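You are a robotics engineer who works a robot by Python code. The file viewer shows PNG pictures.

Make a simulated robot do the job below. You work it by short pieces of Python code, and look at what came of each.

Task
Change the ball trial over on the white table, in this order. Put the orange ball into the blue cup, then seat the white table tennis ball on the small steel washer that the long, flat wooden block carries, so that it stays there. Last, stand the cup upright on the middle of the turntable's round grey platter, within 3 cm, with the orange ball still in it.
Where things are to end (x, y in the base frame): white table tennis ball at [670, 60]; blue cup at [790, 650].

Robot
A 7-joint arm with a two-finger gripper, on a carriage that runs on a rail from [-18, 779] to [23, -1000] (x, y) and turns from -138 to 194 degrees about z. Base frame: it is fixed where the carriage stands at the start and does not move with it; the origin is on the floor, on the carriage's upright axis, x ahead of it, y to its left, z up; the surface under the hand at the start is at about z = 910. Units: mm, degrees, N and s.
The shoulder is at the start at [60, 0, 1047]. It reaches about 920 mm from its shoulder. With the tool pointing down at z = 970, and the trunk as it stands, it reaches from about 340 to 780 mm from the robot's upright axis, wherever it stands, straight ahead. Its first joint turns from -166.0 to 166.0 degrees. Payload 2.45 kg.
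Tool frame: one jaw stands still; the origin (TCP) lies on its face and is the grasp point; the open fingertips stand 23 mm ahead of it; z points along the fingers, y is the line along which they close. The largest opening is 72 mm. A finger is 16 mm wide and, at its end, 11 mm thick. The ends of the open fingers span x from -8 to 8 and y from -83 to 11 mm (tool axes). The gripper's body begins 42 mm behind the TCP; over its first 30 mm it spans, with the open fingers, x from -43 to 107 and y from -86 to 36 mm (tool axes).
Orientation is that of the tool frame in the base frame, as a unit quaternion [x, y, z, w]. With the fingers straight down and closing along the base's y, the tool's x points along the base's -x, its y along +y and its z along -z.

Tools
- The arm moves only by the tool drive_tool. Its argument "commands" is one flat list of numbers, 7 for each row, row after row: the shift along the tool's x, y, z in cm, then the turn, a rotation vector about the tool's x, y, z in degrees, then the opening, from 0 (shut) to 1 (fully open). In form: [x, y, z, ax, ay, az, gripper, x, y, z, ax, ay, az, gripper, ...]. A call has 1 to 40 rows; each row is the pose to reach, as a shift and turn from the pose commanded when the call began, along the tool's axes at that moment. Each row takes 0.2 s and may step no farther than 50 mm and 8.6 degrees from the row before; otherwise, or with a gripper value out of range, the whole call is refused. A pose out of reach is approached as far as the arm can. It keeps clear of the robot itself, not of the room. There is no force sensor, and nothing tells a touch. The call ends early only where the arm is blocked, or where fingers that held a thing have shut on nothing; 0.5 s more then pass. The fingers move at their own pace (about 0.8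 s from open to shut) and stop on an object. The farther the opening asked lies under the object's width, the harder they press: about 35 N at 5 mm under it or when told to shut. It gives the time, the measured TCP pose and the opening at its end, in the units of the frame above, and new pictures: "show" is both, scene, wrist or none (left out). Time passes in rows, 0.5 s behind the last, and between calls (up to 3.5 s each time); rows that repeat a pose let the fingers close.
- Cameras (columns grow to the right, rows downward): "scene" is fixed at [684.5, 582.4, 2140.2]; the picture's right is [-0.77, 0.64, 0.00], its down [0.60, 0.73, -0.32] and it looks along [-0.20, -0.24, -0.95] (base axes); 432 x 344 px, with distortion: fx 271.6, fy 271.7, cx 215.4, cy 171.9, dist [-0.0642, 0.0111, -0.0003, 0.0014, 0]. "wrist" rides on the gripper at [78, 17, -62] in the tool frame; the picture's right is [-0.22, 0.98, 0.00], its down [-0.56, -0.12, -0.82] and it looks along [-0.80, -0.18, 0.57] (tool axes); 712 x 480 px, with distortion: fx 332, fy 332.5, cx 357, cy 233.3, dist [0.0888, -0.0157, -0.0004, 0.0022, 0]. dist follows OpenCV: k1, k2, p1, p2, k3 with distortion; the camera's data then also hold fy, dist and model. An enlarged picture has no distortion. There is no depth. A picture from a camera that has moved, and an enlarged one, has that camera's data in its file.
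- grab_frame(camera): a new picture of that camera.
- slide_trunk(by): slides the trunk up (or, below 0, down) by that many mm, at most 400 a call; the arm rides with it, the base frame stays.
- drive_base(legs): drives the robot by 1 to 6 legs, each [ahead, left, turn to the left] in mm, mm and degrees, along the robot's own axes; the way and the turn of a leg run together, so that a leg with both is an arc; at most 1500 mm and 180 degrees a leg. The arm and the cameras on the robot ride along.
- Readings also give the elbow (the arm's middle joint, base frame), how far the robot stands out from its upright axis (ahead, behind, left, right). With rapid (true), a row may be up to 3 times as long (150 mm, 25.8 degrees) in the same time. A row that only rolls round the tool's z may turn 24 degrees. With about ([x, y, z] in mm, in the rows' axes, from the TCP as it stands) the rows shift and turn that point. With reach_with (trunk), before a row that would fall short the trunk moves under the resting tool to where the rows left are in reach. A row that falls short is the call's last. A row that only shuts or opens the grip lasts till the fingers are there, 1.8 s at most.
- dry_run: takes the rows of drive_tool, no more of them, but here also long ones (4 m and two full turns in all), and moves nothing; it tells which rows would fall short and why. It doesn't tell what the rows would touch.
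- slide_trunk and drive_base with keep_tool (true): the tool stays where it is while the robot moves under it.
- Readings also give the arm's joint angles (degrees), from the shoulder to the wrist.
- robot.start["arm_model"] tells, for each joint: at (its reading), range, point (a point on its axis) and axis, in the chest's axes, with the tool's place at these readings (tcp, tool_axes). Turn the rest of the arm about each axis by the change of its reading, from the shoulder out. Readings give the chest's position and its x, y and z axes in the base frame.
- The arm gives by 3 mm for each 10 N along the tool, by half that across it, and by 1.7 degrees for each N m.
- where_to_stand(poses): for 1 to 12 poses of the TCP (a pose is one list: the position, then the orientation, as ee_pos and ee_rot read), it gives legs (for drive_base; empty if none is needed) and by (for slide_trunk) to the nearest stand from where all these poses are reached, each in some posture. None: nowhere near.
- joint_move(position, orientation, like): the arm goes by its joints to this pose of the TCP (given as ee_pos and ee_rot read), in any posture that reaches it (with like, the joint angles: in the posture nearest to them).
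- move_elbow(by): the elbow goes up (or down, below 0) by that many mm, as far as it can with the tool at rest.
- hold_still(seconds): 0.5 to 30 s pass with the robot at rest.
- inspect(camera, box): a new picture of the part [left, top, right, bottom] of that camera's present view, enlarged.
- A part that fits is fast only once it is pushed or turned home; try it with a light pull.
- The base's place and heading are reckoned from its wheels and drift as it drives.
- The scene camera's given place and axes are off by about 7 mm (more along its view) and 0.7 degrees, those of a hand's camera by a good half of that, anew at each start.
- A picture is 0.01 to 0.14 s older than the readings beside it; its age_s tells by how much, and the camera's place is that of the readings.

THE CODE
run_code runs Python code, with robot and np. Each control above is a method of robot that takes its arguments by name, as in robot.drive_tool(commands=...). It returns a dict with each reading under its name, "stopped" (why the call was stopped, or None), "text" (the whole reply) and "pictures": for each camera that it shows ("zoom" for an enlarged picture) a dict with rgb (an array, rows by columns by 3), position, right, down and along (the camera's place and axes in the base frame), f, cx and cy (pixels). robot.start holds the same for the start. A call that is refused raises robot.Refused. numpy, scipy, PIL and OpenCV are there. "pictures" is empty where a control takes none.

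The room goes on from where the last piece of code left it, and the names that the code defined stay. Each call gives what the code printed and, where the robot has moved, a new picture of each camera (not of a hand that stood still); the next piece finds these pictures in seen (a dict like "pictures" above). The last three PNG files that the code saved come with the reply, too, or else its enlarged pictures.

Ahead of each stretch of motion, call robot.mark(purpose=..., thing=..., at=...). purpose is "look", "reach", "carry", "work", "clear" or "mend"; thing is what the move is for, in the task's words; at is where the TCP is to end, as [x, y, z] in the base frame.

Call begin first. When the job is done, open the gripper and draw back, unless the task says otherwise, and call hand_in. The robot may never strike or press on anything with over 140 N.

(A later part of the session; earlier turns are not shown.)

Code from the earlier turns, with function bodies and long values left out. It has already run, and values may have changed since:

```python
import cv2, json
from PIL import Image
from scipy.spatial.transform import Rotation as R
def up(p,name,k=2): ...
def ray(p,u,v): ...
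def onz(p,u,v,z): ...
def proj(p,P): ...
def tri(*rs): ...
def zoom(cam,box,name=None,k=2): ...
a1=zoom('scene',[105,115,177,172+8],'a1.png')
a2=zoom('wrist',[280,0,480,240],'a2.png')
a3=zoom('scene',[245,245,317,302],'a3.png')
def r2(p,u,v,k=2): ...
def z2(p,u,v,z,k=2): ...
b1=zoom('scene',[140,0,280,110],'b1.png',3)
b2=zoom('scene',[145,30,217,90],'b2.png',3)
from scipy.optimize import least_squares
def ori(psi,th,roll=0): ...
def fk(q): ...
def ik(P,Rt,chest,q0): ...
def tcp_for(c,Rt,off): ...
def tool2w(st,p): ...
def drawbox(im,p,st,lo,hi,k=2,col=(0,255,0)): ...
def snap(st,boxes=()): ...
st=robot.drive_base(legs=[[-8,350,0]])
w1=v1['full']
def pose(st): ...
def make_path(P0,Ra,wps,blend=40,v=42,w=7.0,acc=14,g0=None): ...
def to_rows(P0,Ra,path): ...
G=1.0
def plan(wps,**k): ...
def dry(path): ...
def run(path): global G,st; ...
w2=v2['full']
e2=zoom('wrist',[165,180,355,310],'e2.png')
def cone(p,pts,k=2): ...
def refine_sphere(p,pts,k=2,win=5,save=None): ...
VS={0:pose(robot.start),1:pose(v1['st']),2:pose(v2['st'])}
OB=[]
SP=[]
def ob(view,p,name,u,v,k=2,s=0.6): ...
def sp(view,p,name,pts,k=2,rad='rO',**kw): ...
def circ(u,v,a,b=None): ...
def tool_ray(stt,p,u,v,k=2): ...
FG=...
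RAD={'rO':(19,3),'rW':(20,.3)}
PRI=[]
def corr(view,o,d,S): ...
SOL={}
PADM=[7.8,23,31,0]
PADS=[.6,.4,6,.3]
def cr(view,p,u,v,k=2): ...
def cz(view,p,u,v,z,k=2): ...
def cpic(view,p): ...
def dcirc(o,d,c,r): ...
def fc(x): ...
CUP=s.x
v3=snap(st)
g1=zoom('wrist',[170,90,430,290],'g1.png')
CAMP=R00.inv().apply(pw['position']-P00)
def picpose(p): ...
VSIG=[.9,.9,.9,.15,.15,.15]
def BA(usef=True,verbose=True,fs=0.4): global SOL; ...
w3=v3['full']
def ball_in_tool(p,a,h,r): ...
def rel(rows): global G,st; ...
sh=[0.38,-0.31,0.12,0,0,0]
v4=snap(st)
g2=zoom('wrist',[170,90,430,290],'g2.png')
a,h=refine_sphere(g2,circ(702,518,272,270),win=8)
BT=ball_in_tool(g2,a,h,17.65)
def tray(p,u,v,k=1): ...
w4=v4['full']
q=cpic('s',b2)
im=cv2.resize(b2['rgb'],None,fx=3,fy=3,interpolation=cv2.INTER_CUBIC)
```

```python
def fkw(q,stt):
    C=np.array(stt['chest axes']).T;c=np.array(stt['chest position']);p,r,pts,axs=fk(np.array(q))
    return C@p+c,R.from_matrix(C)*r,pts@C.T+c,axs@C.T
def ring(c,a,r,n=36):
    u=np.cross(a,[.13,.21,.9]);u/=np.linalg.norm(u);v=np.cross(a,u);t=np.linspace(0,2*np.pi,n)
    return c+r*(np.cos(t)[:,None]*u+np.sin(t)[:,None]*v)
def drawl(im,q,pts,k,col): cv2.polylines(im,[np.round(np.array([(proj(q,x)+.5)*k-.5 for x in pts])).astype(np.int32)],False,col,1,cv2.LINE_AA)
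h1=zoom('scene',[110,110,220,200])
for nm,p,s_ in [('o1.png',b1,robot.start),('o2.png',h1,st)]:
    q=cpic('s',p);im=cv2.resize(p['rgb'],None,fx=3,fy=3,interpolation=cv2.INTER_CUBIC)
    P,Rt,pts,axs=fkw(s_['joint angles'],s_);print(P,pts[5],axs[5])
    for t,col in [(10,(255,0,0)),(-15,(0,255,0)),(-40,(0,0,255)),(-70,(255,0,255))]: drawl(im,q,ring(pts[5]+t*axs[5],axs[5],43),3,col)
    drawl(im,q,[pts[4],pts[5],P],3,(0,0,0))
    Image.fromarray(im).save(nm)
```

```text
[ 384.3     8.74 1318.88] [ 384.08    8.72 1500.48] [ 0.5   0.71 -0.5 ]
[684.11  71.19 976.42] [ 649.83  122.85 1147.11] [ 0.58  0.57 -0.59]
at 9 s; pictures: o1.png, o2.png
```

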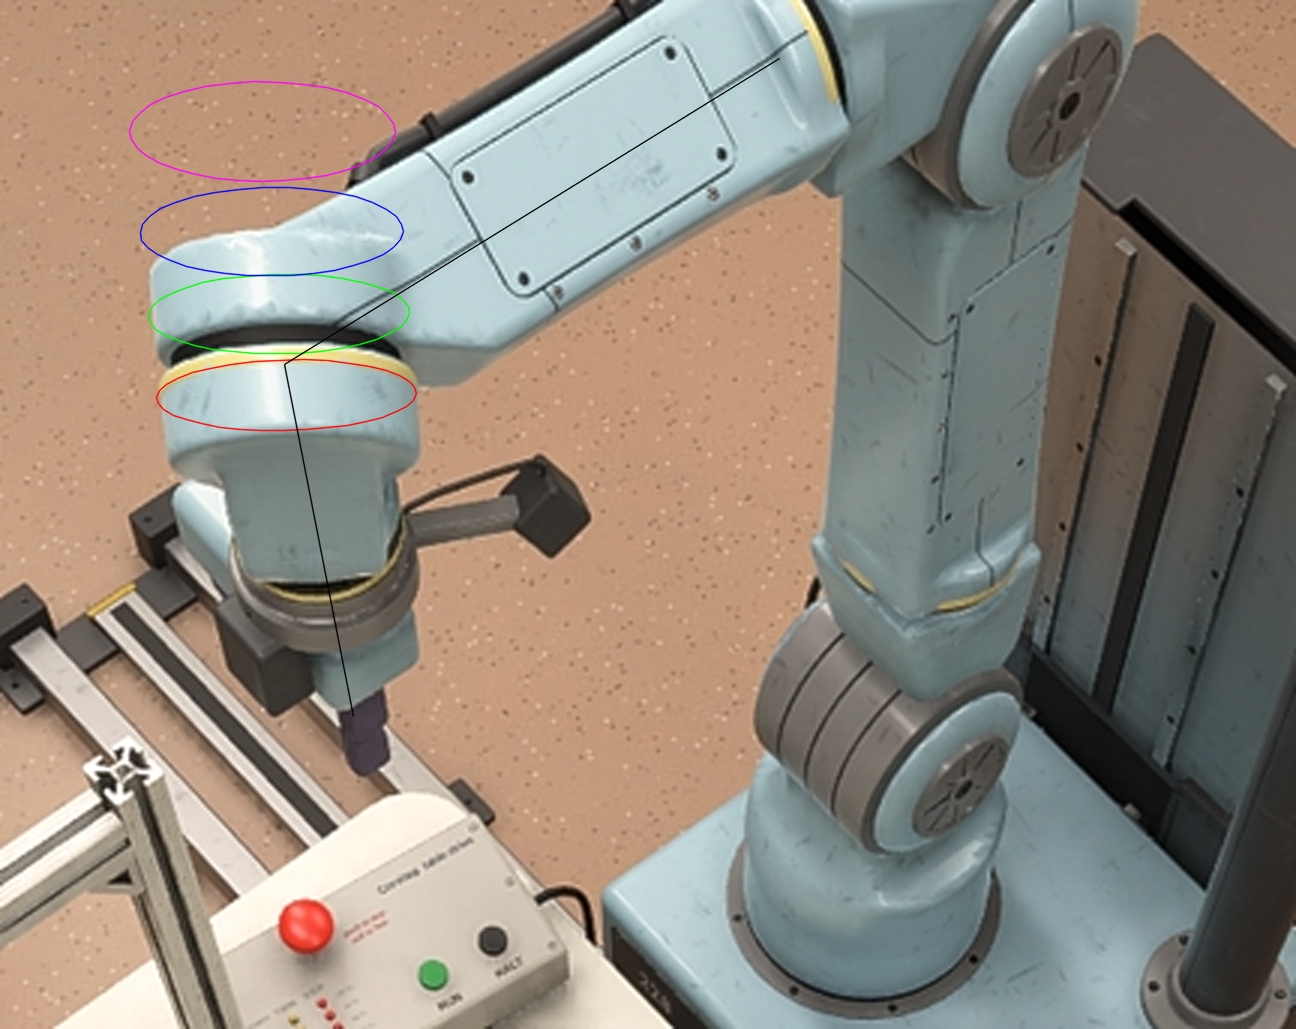

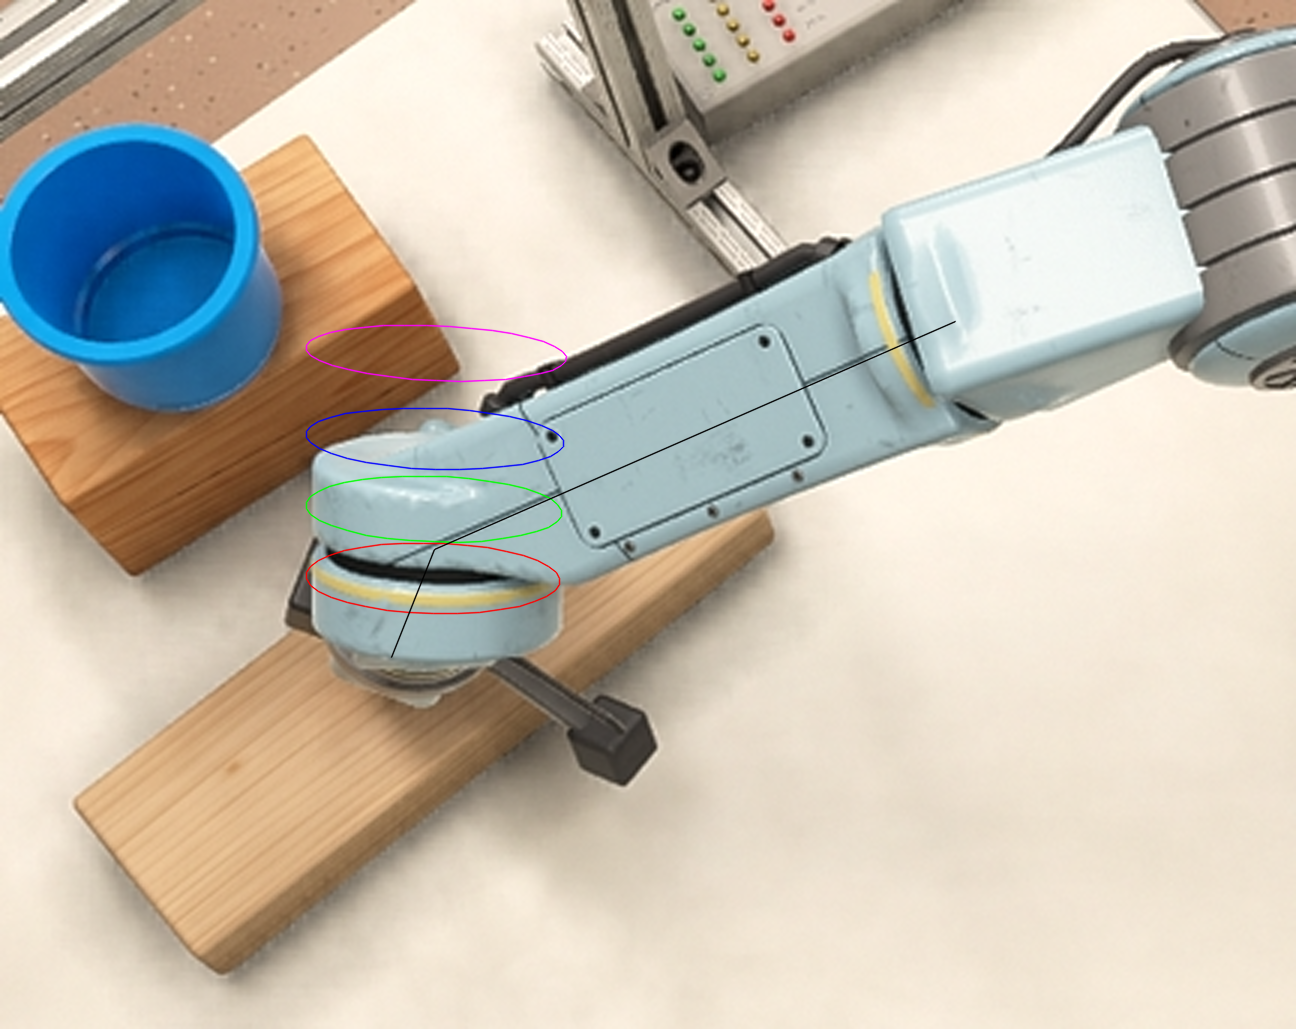

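```python
def boxpts(lo,hi,d=3.):
    g=[np.linspace(a,b,max(2,int((b-a)/d)+1)) for a,b in zip(lo,hi)];X=np.stack(np.meshgrid(*g,indexing='ij'),-1).reshape(-1,3)
    return X[(np.isclose(X,lo)|np.isclose(X,hi)).any(1)]
def hand(wd):
    return {'fix':np.r_[boxpts([-8,0,0],[8,11,23.5],2),boxpts([-9,0,-42],[9,13.5,0],2)],
      'mov':np.r_[boxpts([-8,-wd-11,0],[8,-wd,23.5],2),boxpts([-9,-wd-14,-42],[9,-wd,0],2)],
      'body':np.r_[boxpts([-21,-86,-70],[21,25,-42]),boxpts([-43,-18,-95],[-20,18,-48],4),boxpts([-32,-32,-150],[32,32,-80],6)],
      'cam':boxpts([70,0,-90],[107,36,-48],5)}
def dbox(X,c,h,yaw=0):
    Y=np.abs(R.from_euler('z',-yaw,degrees=True).apply(X-c))-h
    return np.linalg.norm(np.maximum(Y,0),axis=-1)+np.minimum(Y.max(-1),0)
def d2box(r,z,r0,r1,z0,z1):
    a=np.abs(r-(r0+r1)/2)-(r1-r0)/2;b=np.abs(z-(z0+z1)/2)-(z1-z0)/2
    return np.hypot(np.maximum(a,0),np.maximum(b,0))+np.minimum(np.maximum(a,b),0)
CC=np.array([667.3,-91.5,1073.5])
def dcup(X,c=None):
    c=CC if c is None else c;r=np.hypot(X[...,0]-c[0],X[...,1]-c[1]);z=X[...,2]-c[2]
    return np.minimum(d2box(r,z,42.5,44.5,-75,0),d2box(r,z,43,51.7,-5.3,0))
def dgantry(X): return np.minimum(dbox(X,[712,-68,1233],[270,12.7,13.5],1.2),dbox(X,[455.6,-73.5,1085],[12.7,12.7,175],1.2))
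def dblocks(X): return np.minimum(dbox(X,[672,64,930],[148,45,19],2),dbox(X,[665,-95,954],[84,45,44],-3))
def clear(P,Rt,wd,ball=None):
    H={k:P+Rt.apply(v) for k,v in hand(wd).items()};A=np.concatenate(list(H.values()));W=P+Rt.apply([0,0,-181.6])
    out={'cup_'+k:dcup(v).min() for k,v in H.items()};out['beam']=min(dgantry(A).min(),dgantry(W[None]).min()-52);out['blocks']=dblocks(A).min()
    if ball is not None: out['ball_cup']=dcup((P+Rt.apply(ball[0]))[None]).min()-ball[1]
    return {k:round(float(v),1) for k,v in out.items()}
for psi in (-70,-80,-90):
  for th in (28,32,36,40):
    Rt=ori(psi,th);best=None;fw=np.array([np.cos(np.radians(psi)),np.sin(np.radians(psi)),0]);yv=Rt.apply([0,1,0])
    for off in (0,-5,-10):
      for z in np.arange(1040,1075,1.):
        P=tcp_for(np.r_[CC[:2],z]+off*fw+2*yv,Rt,BT);c=clear(P,Rt,42,(BT,17.7))
        if min(c['cup_fix'],c['cup_mov'],c['cup_body'])>=5: print(psi,th,off,z,c);break
```

```text
-70 28 0 1070.0 {'cup_fix': 6.2, 'cup_mov': 5.3, 'cup_body': 34.4, 'cup_cam': 44.4, 'beam': 2.9, 'blocks': 58.1, 'ball_cup': 22.8}
-70 28 -5 1072.0 {'cup_fix': 5.9, 'cup_mov': 5.5, 'cup_body': 36.4, 'cup_cam': 49.7, 'beam': 6.0, 'blocks': 60.1, 'ball_cup': 19.4}
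-70 32 0 1071.0 {'cup_fix': 6.1, 'cup_mov': 5.2, 'cup_body': 32.2, 'cup_cam': 43.8, 'beam': 11.9, 'blocks': 59.0, 'ball_cup': 22.8}
-70 32 -5 1073.0 {'cup_fix': 5.8, 'cup_mov': 5.4, 'cup_body': 34.2, 'cup_cam': 49.1, 'beam': 14.9, 'blocks': 61.0, 'ball_cup': 19.4}
-70 36 0 1072.0 {'cup_fix': 5.9, 'cup_mov': 5.1, 'cup_body': 29.8, 'cup_cam': 43.5, 'beam': 21.2, 'blocks': 60.0, 'ball_cup': 22.8}
-70 36 -5 1074.0 {'cup_fix': 5.7, 'cup_mov': 5.3, 'cup_body': 31.9, 'cup_cam': 48.6, 'beam': 24.1, 'blocks': 62.0, 'ball_cup': 19.4}
-70 40 0 1073.0 {'cup_fix': 5.8, 'cup_mov': 5.0, 'cup_body': 27.3, 'cup_cam': 43.3, 'beam': 30.3, 'blocks': 61.0, 'ball_cup': 22.8}
-80 28 0 1070.0 {'cup_fix': 6.2, 'cup_mov': 5.3, 'cup_body': 34.4, 'cup_cam': 44.4, 'beam': 5.6, 'blocks': 58.1, 'ball_cup': 22.8}
-80 28 -5 1072.0 {'cup_fix': 5.9, 'cup_mov': 5.5, 'cup_body': 36.4, 'cup_cam': 49.7, 'beam': 9.3, 'blocks': 60.1, 'ball_cup': 19.4}
-80 32 0 1071.0 {'cup_fix': 6.1, 'cup_mov': 5.2, 'cup_body': 32.2, 'cup_cam': 43.8, 'beam': 15.5, 'blocks': 59.0, 'ball_cup': 22.8}
-80 32 -5 1073.0 {'cup_fix': 5.8, 'cup_mov': 5.4, 'cup_body': 34.2, 'cup_cam': 49.1, 'beam': 18.5, 'blocks': 61.0, 'ball_cup': 19.4}
-80 36 0 1072.0 {'cup_fix': 5.9, 'cup_mov': 5.1, 'cup_body': 29.8, 'cup_cam': 43.5, 'beam': 24.8, 'blocks': 60.0, 'ball_cup': 22.8}
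-80 36 -5 1074.0 {'cup_fix': 5.7, 'cup_mov': 5.3, 'cup_body': 31.9, 'cup_cam': 48.6, 'beam': 27.6, 'blocks': 62.0, 'ball_cup': 19.4}
-80 40 0 1073.0 {'cup_fix': 5.8, 'cup_mov': 5.0, 'cup_body': 27.3, 'cup_cam': 43.3, 'beam': 33.7, 'blocks': 61.0, 'ball_cup': 22.8}
-90 28 0 1070.0 {'cup_fix': 6.2, 'cup_mov': 5.3, 'cup_body': 34.4, 'cup_cam': 44.4, 'beam': 3.7, 'blocks': 58.1, 'ball_cup': 22.8}
-90 28 -5 1072.0 {'cup_fix': 5.9, 'cup_mov': 5.5, 'cup_body': 36.4, 'cup_cam': 49.7, 'beam': 8.7, 'blocks': 60.1, 'ball_cup': 19.4}
-90 32 0 1071.0 {'cup_fix': 6.1, 'cup_mov': 5.2, 'cup_body': 32.2, 'cup_cam': 43.8, 'beam': 15.4, 'blocks': 59.0, 'ball_cup': 22.8}
-90 32 -5 1073.0 {'cup_fix': 5.8, 'cup_mov': 5.4, 'cup_body': 34.2, 'cup_cam': 49.1, 'beam': 19.6, 'blocks': 61.0, 'ball_cup': 19.4}
-90 36 0 1072.0 {'cup_fix': 5.9, 'cup_mov': 5.1, 'cup_body': 29.8, 'cup_cam': 43.5, 'beam': 25.9, 'blocks': 60.0, 'ball_cup': 22.8}
-90 36 -5 1074.0 {'cup_fix': 5.7, 'cup_mov': 5.3, 'cup_body': 31.9, 'cup_cam': 48.6, 'beam': 28.6, 'blocks': 62.0, 'ball_cup': 19.4}
-90 40 0 1073.0 {'cup_fix': 5.8, 'cup_mov': 5.0, 'cup_body': 27.3, 'cup_cam': 43.3, 'beam': 34.8, 'blocks': 61.0, 'ball_cup': 22.8}
at 9 s; pictures: none, as the robot has not moved
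```

```python
for psi in (-82,):
  for th in (33,36,39,42):
    Rt=ori(psi,th);fw=np.array([np.cos(np.radians(psi)),np.sin(np.radians(psi)),0]);yv=Rt.apply([0,1,0])
    for off in (4,8,12):
      for z in np.arange(1040,1075,1.):
        P=tcp_for(np.r_[CC[:2],z]+off*fw+1.5*yv,Rt,BT);c=clear(P,Rt,40,(BT,17.7))
        if min(c['cup_fix'],c['cup_mov'],c['cup_body']-1.5)>=4: print(psi,th,off,z,c);break
```

```text
-82 33 4 1057.0 {'cup_fix': 4.2, 'cup_mov': 4.1, 'cup_body': 17.4, 'cup_cam': 38.5, 'beam': 16.4, 'blocks': 45.0, 'ball_cup': 20.5}
-82 33 8 1051.0 {'cup_fix': 4.1, 'cup_mov': 4.1, 'cup_body': 11.4, 'cup_cam': 35.0, 'beam': 12.7, 'blocks': 39.0, 'ball_cup': 16.7}
-82 36 4 1060.0 {'cup_fix': 4.3, 'cup_mov': 4.3, 'cup_body': 17.8, 'cup_cam': 39.1, 'beam': 24.8, 'blocks': 48.0, 'ball_cup': 20.5}
-82 36 8 1054.0 {'cup_fix': 4.1, 'cup_mov': 4.0, 'cup_body': 11.8, 'cup_cam': 35.8, 'beam': 21.3, 'blocks': 42.0, 'ball_cup': 16.7}
-82 39 4 1062.0 {'cup_fix': 4.2, 'cup_mov': 4.2, 'cup_body': 17.2, 'cup_cam': 39.5, 'beam': 33.0, 'blocks': 50.0, 'ball_cup': 20.5}
-82 39 8 1057.0 {'cup_fix': 4.2, 'cup_mov': 4.2, 'cup_body': 12.2, 'cup_cam': 36.5, 'beam': 29.6, 'blocks': 45.0, 'ball_cup': 16.7}
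-82 42 4 1064.0 {'cup_fix': 4.3, 'cup_mov': 4.2, 'cup_body': 16.5, 'cup_cam': 39.8, 'beam': 41.1, 'blocks': 52.0, 'ball_cup': 20.5}
-82 42 8 1059.0 {'cup_fix': 4.0, 'cup_mov': 4.0, 'cup_body': 11.5, 'cup_cam': 37.2, 'beam': 37.9, 'blocks': 47.0, 'ball_cup': 16.7}
at 9 s; pictures: none, as the robot has not moved
```

```python
Rr=ori(-82,38);fw=np.array([np.cos(np.radians(-82)),np.sin(np.radians(-82)),0]);yv=Rr.apply([0,1,0])
Prel=tcp_for(np.r_[CC[:2],1056]+8*fw+1.5*yv,Rr,BT);Pent=Prel-Rr.apply([0,0,58])
g=31/72
R1=ori(-72,32)
path=plan([(tcp_for([668,55,1106],R1,BT),R1,g),(Pent,Rr,g)],blend=85,v=36,acc=10)
for P,Rt,_ in path: print(P,clear(P,Rt,35,(BT,17.7)))
dry(path);print(Prel)
```

```text
[684.18  71.74 983.5 ] {'cup_fix': 113.1, 'cup_mov': 86.3, 'cup_body': 77.4, 'cup_cam': 188.7, 'beam': 140.7, 'blocks': 9.6, 'ball_cup': 89.8}
[684.12  71.27 997.89] {'cup_fix': 108.5, 'cup_mov': 82.8, 'cup_body': 76.9, 'cup_cam': 189.7, 'beam': 140.5, 'blocks': 24.0, 'ball_cup': 86.9}
[ 684.03   70.48 1021.88] {'cup_fix': 104.9, 'cup_mov': 81.0, 'cup_body': 78.9, 'cup_cam': 186.6, 'beam': 142.1, 'blocks': 48.0, 'ball_cup': 85.8}
[ 683.88   67.79 1053.23] {'cup_fix': 99.0, 'cup_mov': 79.6, 'cup_body': 89.2, 'cup_cam': 184.3, 'beam': 135.3, 'blocks': 79.5, 'ball_cup': 79.8}
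[ 683.69   58.33 1079.54] {'cup_fix': 83.0, 'cup_mov': 65.8, 'cup_body': 99.5, 'cup_cam': 177.8, 'beam': 120.0, 'blocks': 98.1, 'ball_cup': 67.5}
[ 683.44   41.8  1098.24] {'cup_fix': 66.0, 'cup_mov': 52.3, 'cup_body': 103.5, 'cup_cam': 165.0, 'beam': 99.9, 'blocks': 102.9, 'ball_cup': 53.1}
[ 683.14   18.21 1109.31] {'cup_fix': 46.1, 'cup_mov': 37.2, 'cup_body': 100.1, 'cup_cam': 144.9, 'beam': 76.8, 'blocks': 100.3, 'ball_cup': 35.3}
[ 682.81  -10.36 1112.76] {'cup_fix': 27.3, 'cup_mov': 22.9, 'cup_body': 88.3, 'cup_cam': 118.5, 'beam': 53.8, 'blocks': 93.7, 'ball_cup': 17.1}
[ 682.56  -34.19 1111.92] {'cup_fix': 14.9, 'cup_mov': 14.9, 'cup_body': 74.1, 'cup_cam': 95.7, 'beam': 37.0, 'blocks': 90.4, 'ball_cup': 11.2}
[ 682.4   -48.58 1111.31] {'cup_fix': 14.3, 'cup_mov': 14.5, 'cup_body': 65.9, 'cup_cam': 82.0, 'beam': 27.2, 'blocks': 89.8, 'ball_cup': 12.4}
[ 682.35  -53.37 1111.11] {'cup_fix': 14.2, 'cup_mov': 15.0, 'cup_body': 63.5, 'cup_cam': 77.4, 'beam': 24.0, 'blocks': 89.7, 'ball_cup': 14.1}
11 every row is in reach
[ 687.32  -88.73 1065.41]
at 9 s; pictures: scene, wrist
```

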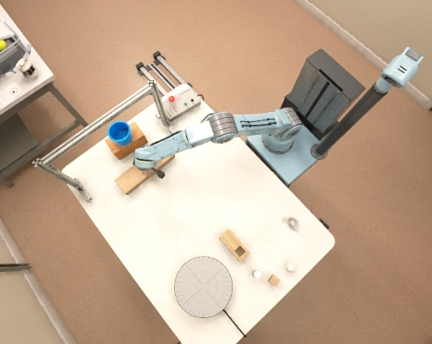

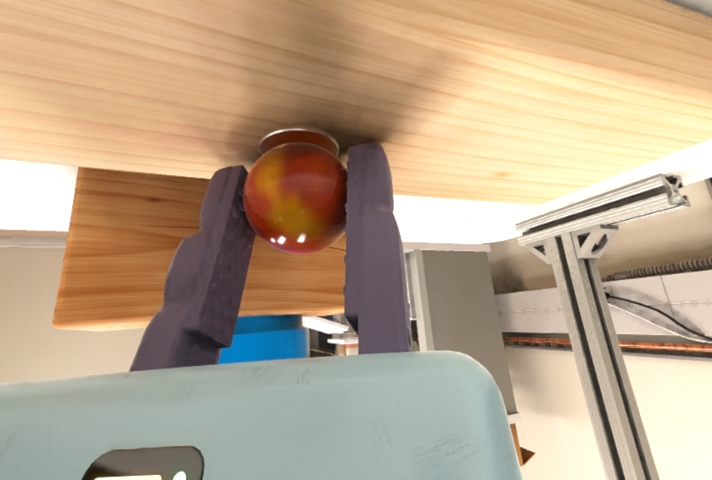

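```python
path=plan([(tcp_for([668,55,1116],R1,BT),R1,g),(Pent,Rr,g)],blend=85,v=36,acc=10)
robot.mark(purpose='carry',thing='orange ball',at=[float(x) for x in Prel])
run(path)
v5=snap(st);w5=v5['full'];VS[5]=picpose(w5);print(VS[5][0])
i1=zoom('wrist',[90,60,510,340],'i1.png')
i2=zoom('scene',[85,90,185,170],'i2.png',3)
```

```text
t: 12.0
ee_pos: [678.7, -54.0, 1109.8]
ee_rot: [0.62, 0.714, -0.214, 0.245]
gripper_width: 33.9
joint angles: [13.7, 56.0, -32.4, 44.2, -23.6, 70.9, 35.6]
elbow: [391.6, 233.9, 1246.3]
joints allow a turn about the tool's z of: [160.0, -220.0]
trunk travel left (down, up): [-530.0, 60.0]
robot x, y, heading: [-5.8, 343.4, -0.4]
stands out: [737.0, 228.0, 650.0, 1557.0]
chest position: [-7.0, 342.3, 1047.4]
chest axes: [[1.0, -0.0092, -0.0001], [0.0092, 1.0, 0.0], [0.0001, 0.0, 1.0]]
stopped None err [-3.65 -0.63 -1.31] [0.02 0.11 0.03]
[ 680.15  -56.29 1110.68]
at 12 s; pictures: scene, wrist, i1.png, i2.png
```

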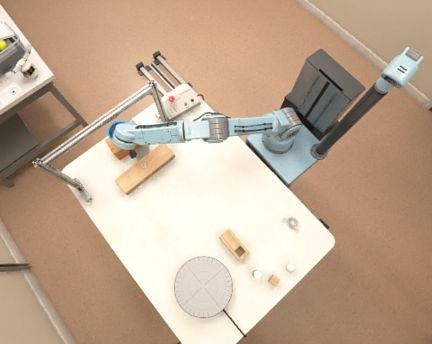

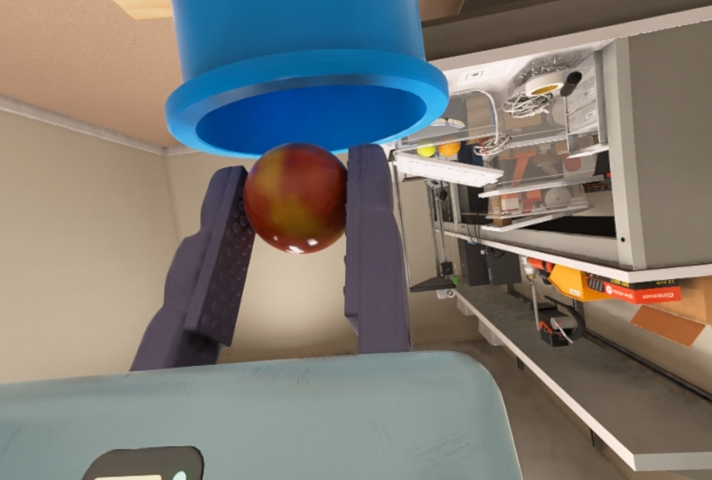

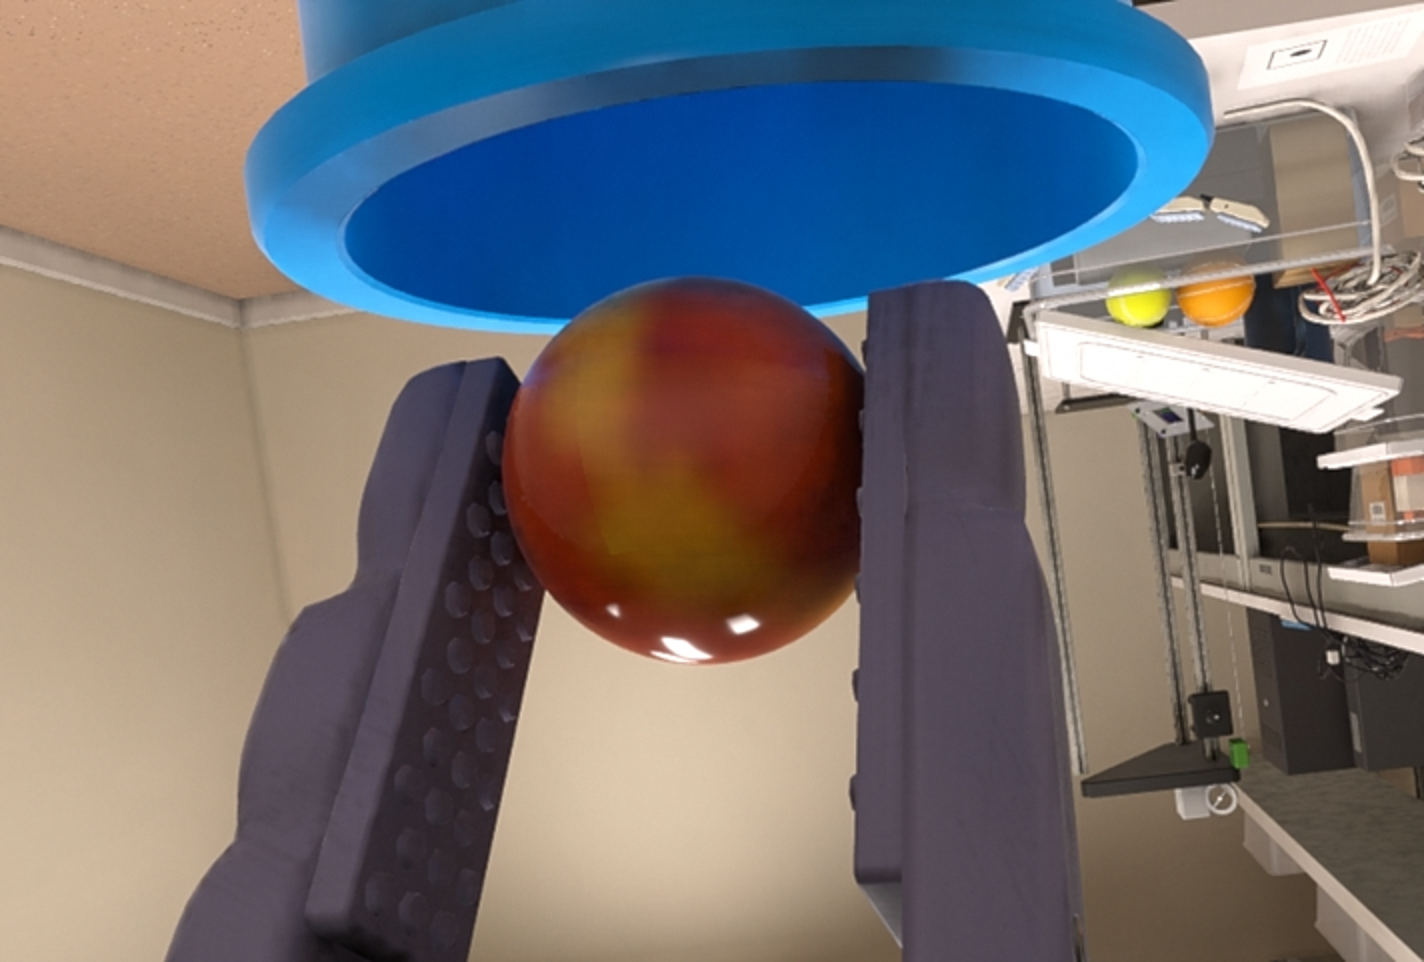

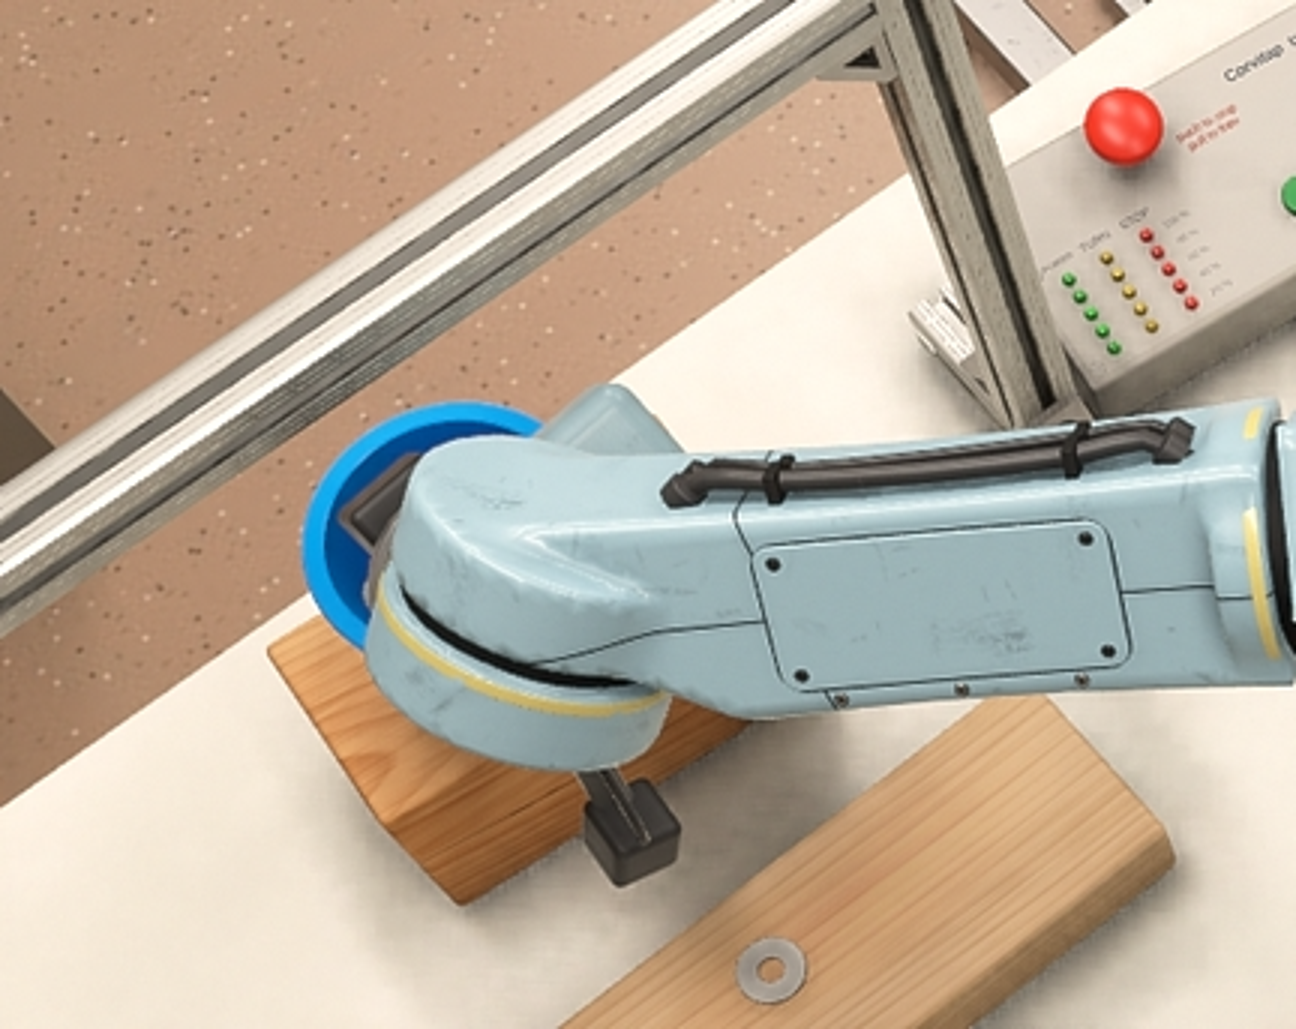

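```python
def sdc(o,d,c,r):
    t=np.linspace(0,2*np.pi,361);Q=np.c_[c[0]+r*np.cos(t),c[1]+r*np.sin(t),np.full(len(t),c[2])]
    i=np.linalg.norm(np.cross(Q-o,d),axis=1).argmin();t=t[i]+np.linspace(-.02,.02,81);Q=np.c_[c[0]+r*np.cos(t),c[1]+r*np.sin(t),np.full(len(t),c[2])]
    m=np.linalg.norm(np.cross(Q-o,d),axis=1).min();X=o+d*(c[2]-o[2])/d[2]
    return m*np.sign(np.hypot(X[0]-c[0],X[1]-c[1])-r)
C5=[('in',cr(5,i1,*x)) for x in [(345,238),(1138,160),(500,131),(700,91),(900,80),(1050,98),(400,292),(520,317),(1000,259),(1100,213),(380,187)]]+\
   [('top',cr(5,i1,*x)) for x in [(500,333),(360,312),(1060,260),(1150,214),(275,265)]]+[('lipb',cr(5,i1,*x)) for x in [(308,85),(450,26),(1135,8),(1195,50),(250,155)]]
C2=[('top',cr(2,e2,*x)) for x in [(187,858),(1176,815),(450,900),(700,897),(1000,863)]]+[('lipb',cr(2,e2,*x)) for x in [(700,738),(900,733),(400,761),(1100,747),(188,812)]]+\
   [('in',cr(2,e2,*x)) for x in [(272,863),(1106,826),(700,808),(700,885)]]+[('base',cr(2,e2,*x)) for x in [(690,71),(500,90),(380,128),(900,95),(1020,150)]]
C0=[('top',cr('s',a1,*x)) for x in [(78,180),(205,62),(290,90)]]+[('lipb',cr('s',a1,*x)) for x in [(200,285),(290,251)]]+\
   [('top',cr(0,a2,*x)) for x in [(520,912),(410,885),(570,907),(364,825)]]+[('lipb',cr(0,a2,*x)) for x in [(510,716),(410,743),(570,722)]]
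def fc(x,CO):
    cx,cy,zt,zl,zb,ro,ri,rb=x[:8];m={'top':(zt-.3,ro-.3),'lipb':(zl,ro),'in':(zt-.3,ri),'base':(zb,rb)}
    return np.array([sdc(o,d,[cx,cy,m[n][0]],m[n][1]) for n,(o,d) in CO])
s=least_squares(lambda x:np.r_[fc(x,[(n,(o+x[8:],d)) for n,(o,d) in C5])/.2,fc(x,C2)/.4,fc(x,C0)/1.2,x[8:]/1.2],np.r_[CUP,0,0,0],loss='soft_l1');print(s.x,s.fun);CUP=s.x[:8];dv5=s.x[8:]
print('washer scene',cz('s',i2,771,970,951.5,3), 'outer',np.linalg.norm(cz('s',i2,736,970,951,3)-cz('s',i2,807,970,951,3)),'hole',np.linalg.norm(cz('s',i2,756,970,951,3)-cz('s',i2,786,970,951,3)))
```

```text
[ 667.47  -90.98 1073.52 1068.31  999.11   50.84   42.82   39.16   -0.1
    2.59   -0.  ] [ 0.19  0.18  0.84 -0.26 -0.3  -0.23 -0.43 -0.54 -1.65 -0.19  0.79  1.28
  1.4   2.41  0.11 -1.64  1.2  -0.55 -0.05 -0.24 -0.83  0.95  0.26  0.52
  1.74 -0.62 -0.03  0.44  0.07 -0.05 -0.18 -0.05  0.06 -0.97 -0.32  0.1
 -0.91 -0.24  0.78  0.19 -0.01  0.45  0.25 -0.61  1.1  -0.56  0.05 -0.24
  0.14  0.44 -0.9   1.56 -0.09  2.16 -0.  ]
washer scene [671.77  57.45 951.5 ] outer 26.226553940536053 hole 11.08161075441511
at 12 s; pictures: none, as the robot has not moved
```

```python
CC=CUP[:3].copy()
def setpose(P,Rt=None):
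    st['ee_pos']=[float(x) for x in P]
    if Rt is not None: st['ee_rot']=[float(x) for x in Rt.as_quat()]
st=dict(st);setpose(VS[5][0]+dv5,VS[5][1])
Prel=tcp_for(np.r_[CC[:2],1056]+8*fw+1.5*yv,Rr,BT)
path=plan([(Prel,Rr,g)],v=20,acc=7)
for P,Rt,_ in path: print(P,clear(P,Rt,35,(BT,17.7)))
run(path)
robot.mark(purpose='clear',thing='orange ball',at=[float(x) for x in Prel-Rr.apply([0,0,70])])
rel([[0,0,0,0,0,0,39.5/72]])
v6=snap(st);w6=v6['full'];VS[6]=picpose(w6);print(VS[6][0])
j2=zoom('scene',[85,100,165,165],'j2.png',3)
```

```text
[ 680.46  -55.63 1108.17] {'cup_fix': 12.0, 'cup_mov': 12.1, 'cup_body': 59.8, 'cup_cam': 73.7, 'beam': 24.0, 'blocks': 86.7, 'ball_cup': 12.8}
[ 681.7   -61.38 1100.62] {'cup_fix': 8.4, 'cup_mov': 9.5, 'cup_body': 50.6, 'cup_cam': 65.6, 'beam': 24.3, 'blocks': 79.1, 'ball_cup': 11.4}
[ 683.77  -70.96 1088.04] {'cup_fix': 7.8, 'cup_mov': 9.7, 'cup_body': 35.7, 'cup_cam': 53.1, 'beam': 31.0, 'blocks': 66.6, 'ball_cup': 15.6}
[ 685.83  -80.55 1075.47] {'cup_fix': 4.7, 'cup_mov': 7.6, 'cup_body': 22.1, 'cup_cam': 42.9, 'beam': 33.9, 'blocks': 54.0, 'ball_cup': 23.9}
[ 687.07  -86.3  1067.92] {'cup_fix': 4.3, 'cup_mov': 7.9, 'cup_body': 14.6, 'cup_cam': 37.6, 'beam': 29.0, 'blocks': 46.5, 'ball_cup': 18.6}
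[ 687.49  -88.22 1065.41] {'cup_fix': 4.2, 'cup_mov': 8.0, 'cup_body': 12.1, 'cup_cam': 36.3, 'beam': 27.4, 'blocks': 44.0, 'ball_cup': 16.7}
t: 13.6
ee_pos: [688.8, -89.7, 1065.1]
ee_rot: [0.62, 0.714, -0.214, 0.245]
gripper_width: 33.9
joint angles: [18.1, 62.6, -31.1, 37.3, -22.1, 69.9, 35.6]
elbow: [400.0, 202.4, 1206.4]
joints allow a turn about the tool's z of: [150.0, -220.0]
trunk travel left (down, up): [-530.0, 60.0]
robot x, y, heading: [-5.8, 343.4, -0.4]
stands out: [746.0, 228.0, 650.0, 1557.0]
chest position: [-7.1, 342.3, 1047.4]
chest axes: [[1.0, -0.0092, 0.0], [0.0092, 1.0, 0.0], [0.0, 0.0, 1.0]]
stopped None err [ 1.31 -1.48 -0.31] [0.02 0.11 0.03]
t: 14.1
ee_pos: [688.9, -90.1, 1065.3]
ee_rot: [0.621, 0.714, -0.213, 0.245]
gripper_width: 39.2
joint angles: [18.2, 62.7, -31.1, 37.1, -22.1, 70.0, 35.5]
elbow: [400.0, 202.4, 1206.4]
joints allow a turn about the tool's z of: [150.0, -220.0]
trunk travel left (down, up): [-530.0, 60.0]
robot x, y, heading: [-5.8, 343.3, -0.4]
stands out: [746.0, 228.0, 650.0, 1557.0]
chest position: [-7.1, 342.2, 1047.4]
chest axes: [[1.0, -0.0092, 0.0], [0.0092, 1.0, 0.0], [0.0, 0.0, 1.0]] 
stopped None
[ 689.3   -90.89 1064.45]
at 15 s; pictures: scene, wrist, j2.png
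```

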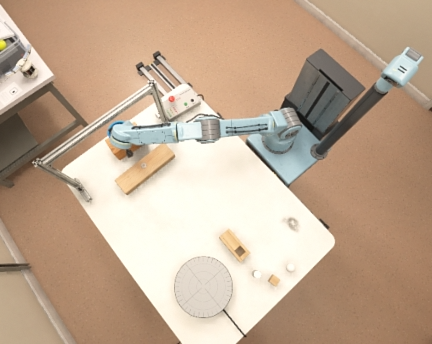

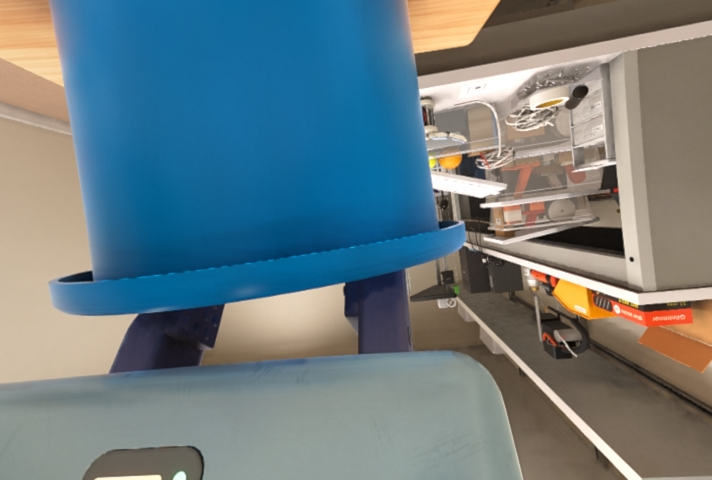

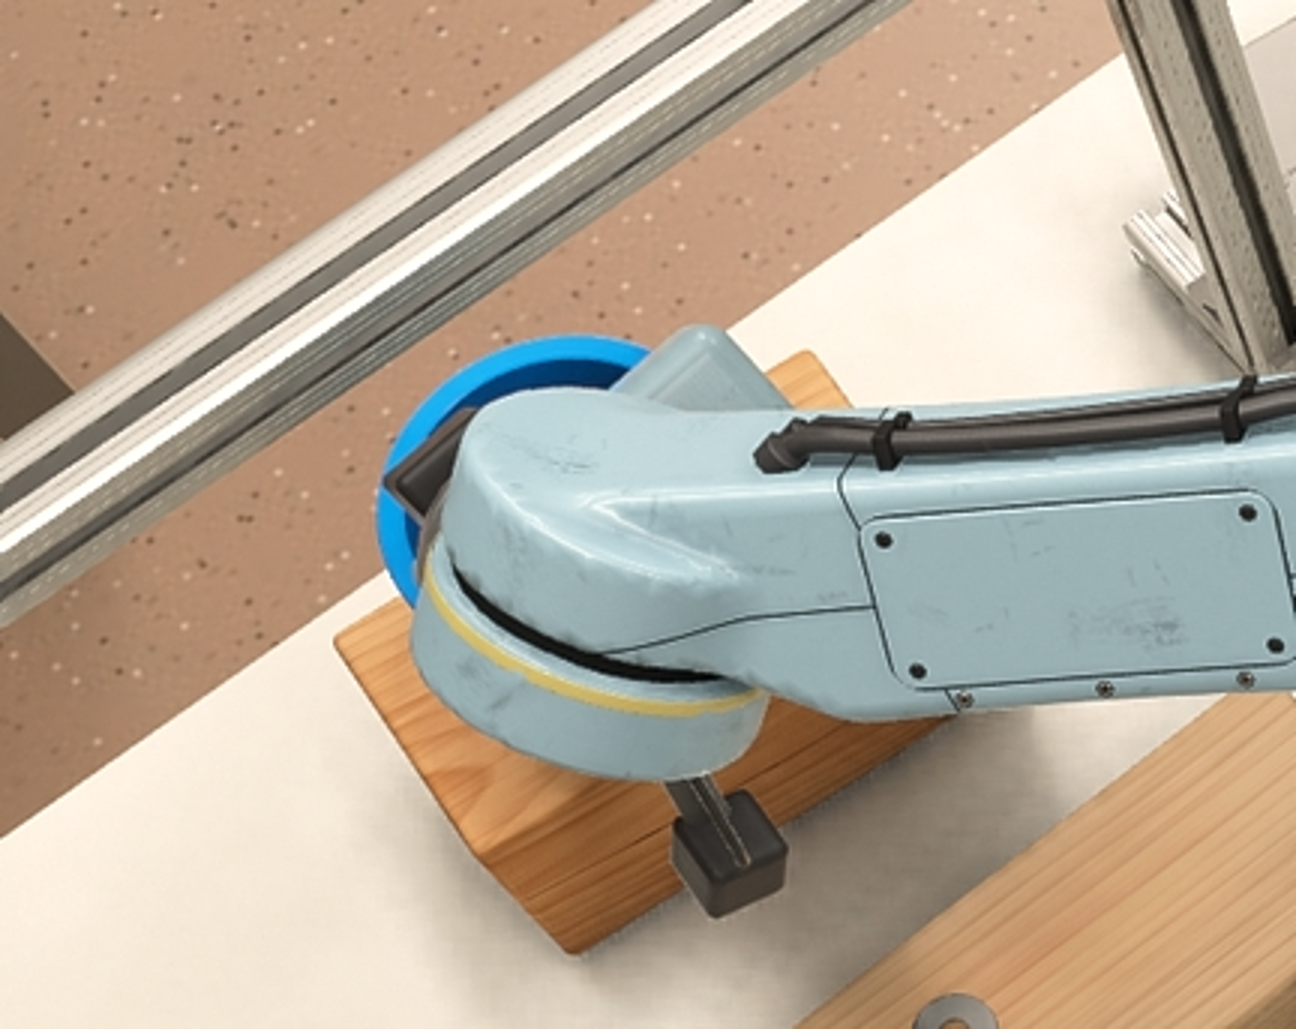

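```python
k1=zoom('scene',[262,245,322,292],'k1.png')
o,d=corr('s',np.array(a3['position']),refine_sphere(a3,circ(539,269,56,58),win=3)[0],SOL);ballW=o+d*(931.5-o[2])/d[2];print(ballW)
Rw_=ori(10,15)
PwPre=tcp_for(ballW,Rw_,[0,-29,85])
st=dict(st);setpose([688.5,-89.3,1065])
g=39.5/72;go=60/72
P1=np.array([684,-62,1113.]);P2=np.array([668,25,1122.])
path=plan([(P1,Rr,g),(P2,ori(-76,38),g),(tcp_for(ballW,Rw_,[0,-50,150]),ori(6,16),go),(PwPre,Rw_,go)],blend=[22,40,60],v=46,acc=11)
for P,Rt,gg in path[:9]: print(P,clear(P,Rt,gg*72))
dry(path)
```

```text
[450.84 825.69 931.5 ]
[ 688.08  -86.77 1069.45] {'cup_fix': 4.3, 'cup_mov': 6.0, 'cup_body': 16.2, 'cup_cam': 37.1, 'beam': 28.1, 'blocks': 48.0}
[ 686.83  -79.17 1082.82] {'cup_fix': 5.9, 'cup_mov': 7.1, 'cup_body': 29.5, 'cup_cam': 44.5, 'beam': 30.3, 'blocks': 61.4}
[ 684.56  -65.59 1103.65] {'cup_fix': 10.3, 'cup_mov': 11.3, 'cup_body': 52.1, 'cup_cam': 62.8, 'beam': 19.1, 'blocks': 82.2}
[ 679.17  -35.72 1115.72] {'cup_fix': 18.8, 'cup_mov': 18.8, 'cup_body': 75.8, 'cup_cam': 94.6, 'beam': 34.7, 'blocks': 94.3}
[ 670.91    7.18 1119.71] {'cup_fix': 42.1, 'cup_mov': 40.4, 'cup_body': 105.0, 'cup_cam': 136.0, 'beam': 65.8, 'blocks': 104.6}
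[ 660.     50.07 1120.46] {'cup_fix': 77.0, 'cup_mov': 73.4, 'cup_body': 132.9, 'cup_cam': 178.0, 'beam': 103.0, 'blocks': 124.5}
[ 646.86   92.49 1118.35] {'cup_fix': 117.2, 'cup_mov': 111.5, 'cup_body': 163.7, 'cup_cam': 220.0, 'beam': 139.2, 'blocks': 145.5}
[ 633.59  134.87 1116.06] {'cup_fix': 159.7, 'cup_mov': 150.8, 'cup_body': 197.2, 'cup_cam': 262.3, 'beam': 173.6, 'blocks': 144.7}
[ 620.32  177.26 1113.76] {'cup_fix': 203.3, 'cup_mov': 190.6, 'cup_body': 231.1, 'cup_cam': 304.8, 'beam': 208.9, 'blocks': 148.4}
29 every row is in reach
at 15 s; pictures: scene, wrist, k1.png
```

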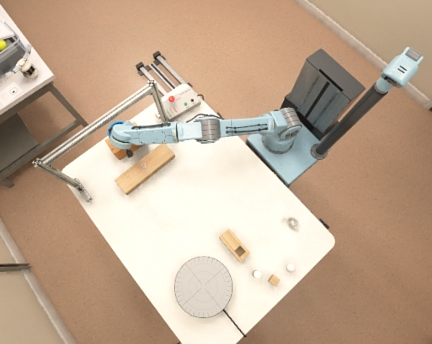

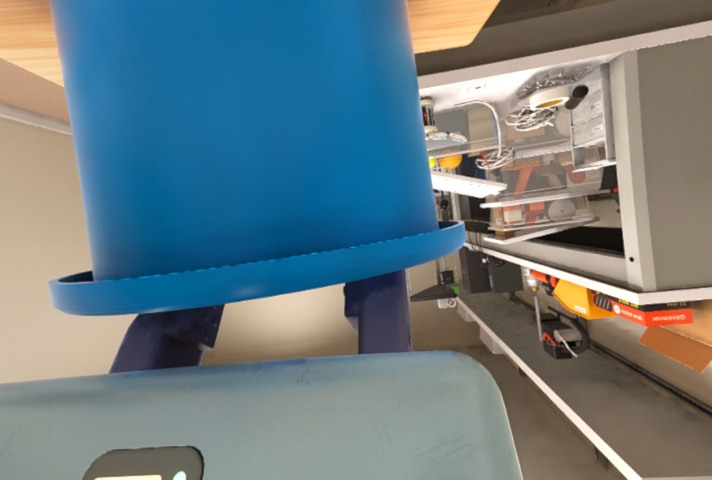

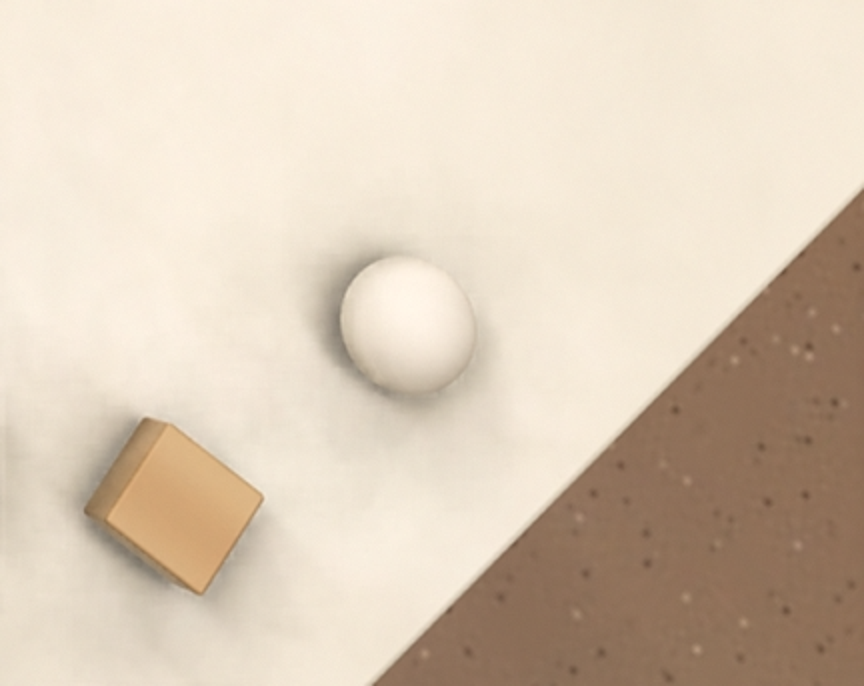

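```python
P2=np.array([675,-15,1120.])
robot.mark(purpose='clear',thing='orange ball',at=[float(x) for x in P2])
run(plan([(P1,Rr,g),(P2,Rr,g)],blend=22,v=30,acc=9))
if st['stopped'] is None:
    robot.mark(purpose='reach',thing='white table tennis ball',at=[float(x) for x in tcp_for(ballW,Rw_,[0,-21,13])])
    run(plan([(np.array([645,90,1118.]),ori(-72,36),g),(tcp_for(ballW,Rw_,[0,-50,150]),ori(6,16),go),(PwPre,Rw_,go)],blend=[50,60],v=46,acc=14))
v7=snap(st);w7=v7['full'];VS[7]=picpose(w7);print(VS[7][0])
l1=zoom('wrist',[170,0,430,190],'l1.png')
l2=zoom('scene',[95,112,167,180],'l2.png',3)
```

```text
t: 16.7
ee_pos: [675.0, -15.2, 1119.6]
ee_rot: [0.62, 0.714, -0.213, 0.245]
gripper_width: 39.2
joint angles: [8.1, 51.6, -33.9, 52.6, -24.4, 68.3, 39.3]
elbow: [381.0, 270.0, 1273.7]
joints allow a turn about the tool's z of: [170.0, -220.0]
trunk travel left (down, up): [-530.0, 60.0]
robot x, y, heading: [-5.8, 343.3, -0.4]
stands out: [731.0, 228.0, 650.0, 1557.0]
chest position: [-7.2, 342.2, 1047.4]
chest axes: [[1.0, -0.0092, 0.0], [0.0092, 1.0, 0.0], [0.0, 0.0, 1.0]]
stopped None err [ 0.  -0.2 -0.4] [0.1  0.04 0.05]
t: 22.3
ee_pos: [427.0, 852.1, 1009.4]
ee_rot: [-0.083, 0.988, 0.008, 0.132]
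gripper_width: 60.0
joint angles: [-58.0, 42.6, -0.9, 78.7, -29.6, 57.8, 40.2]
elbow: [216.4, 595.1, 1322.2]
joints allow a turn about the tool's z of: [230.0, -230.0]
trunk travel left (down, up): [-530.0, 60.0]
robot x, y, heading: [-5.8, 343.4, -0.4]
stands out: [461.0, 228.0, 650.0, 1557.0]
chest position: [-7.2, 342.2, 1047.5]
chest axes: [[1.0, -0.0092, 0.0], [0.0092, 1.0, 0.0], [0.0, 0.0, 1.0]]
stopped None err [ 2.86  1.67 -4.2 ] [-0.31 -0.25 -0.44]
[ 427.03  851.1  1010.04]
at 22 s; pictures: scene, wrist, l1.png, l2.png
```

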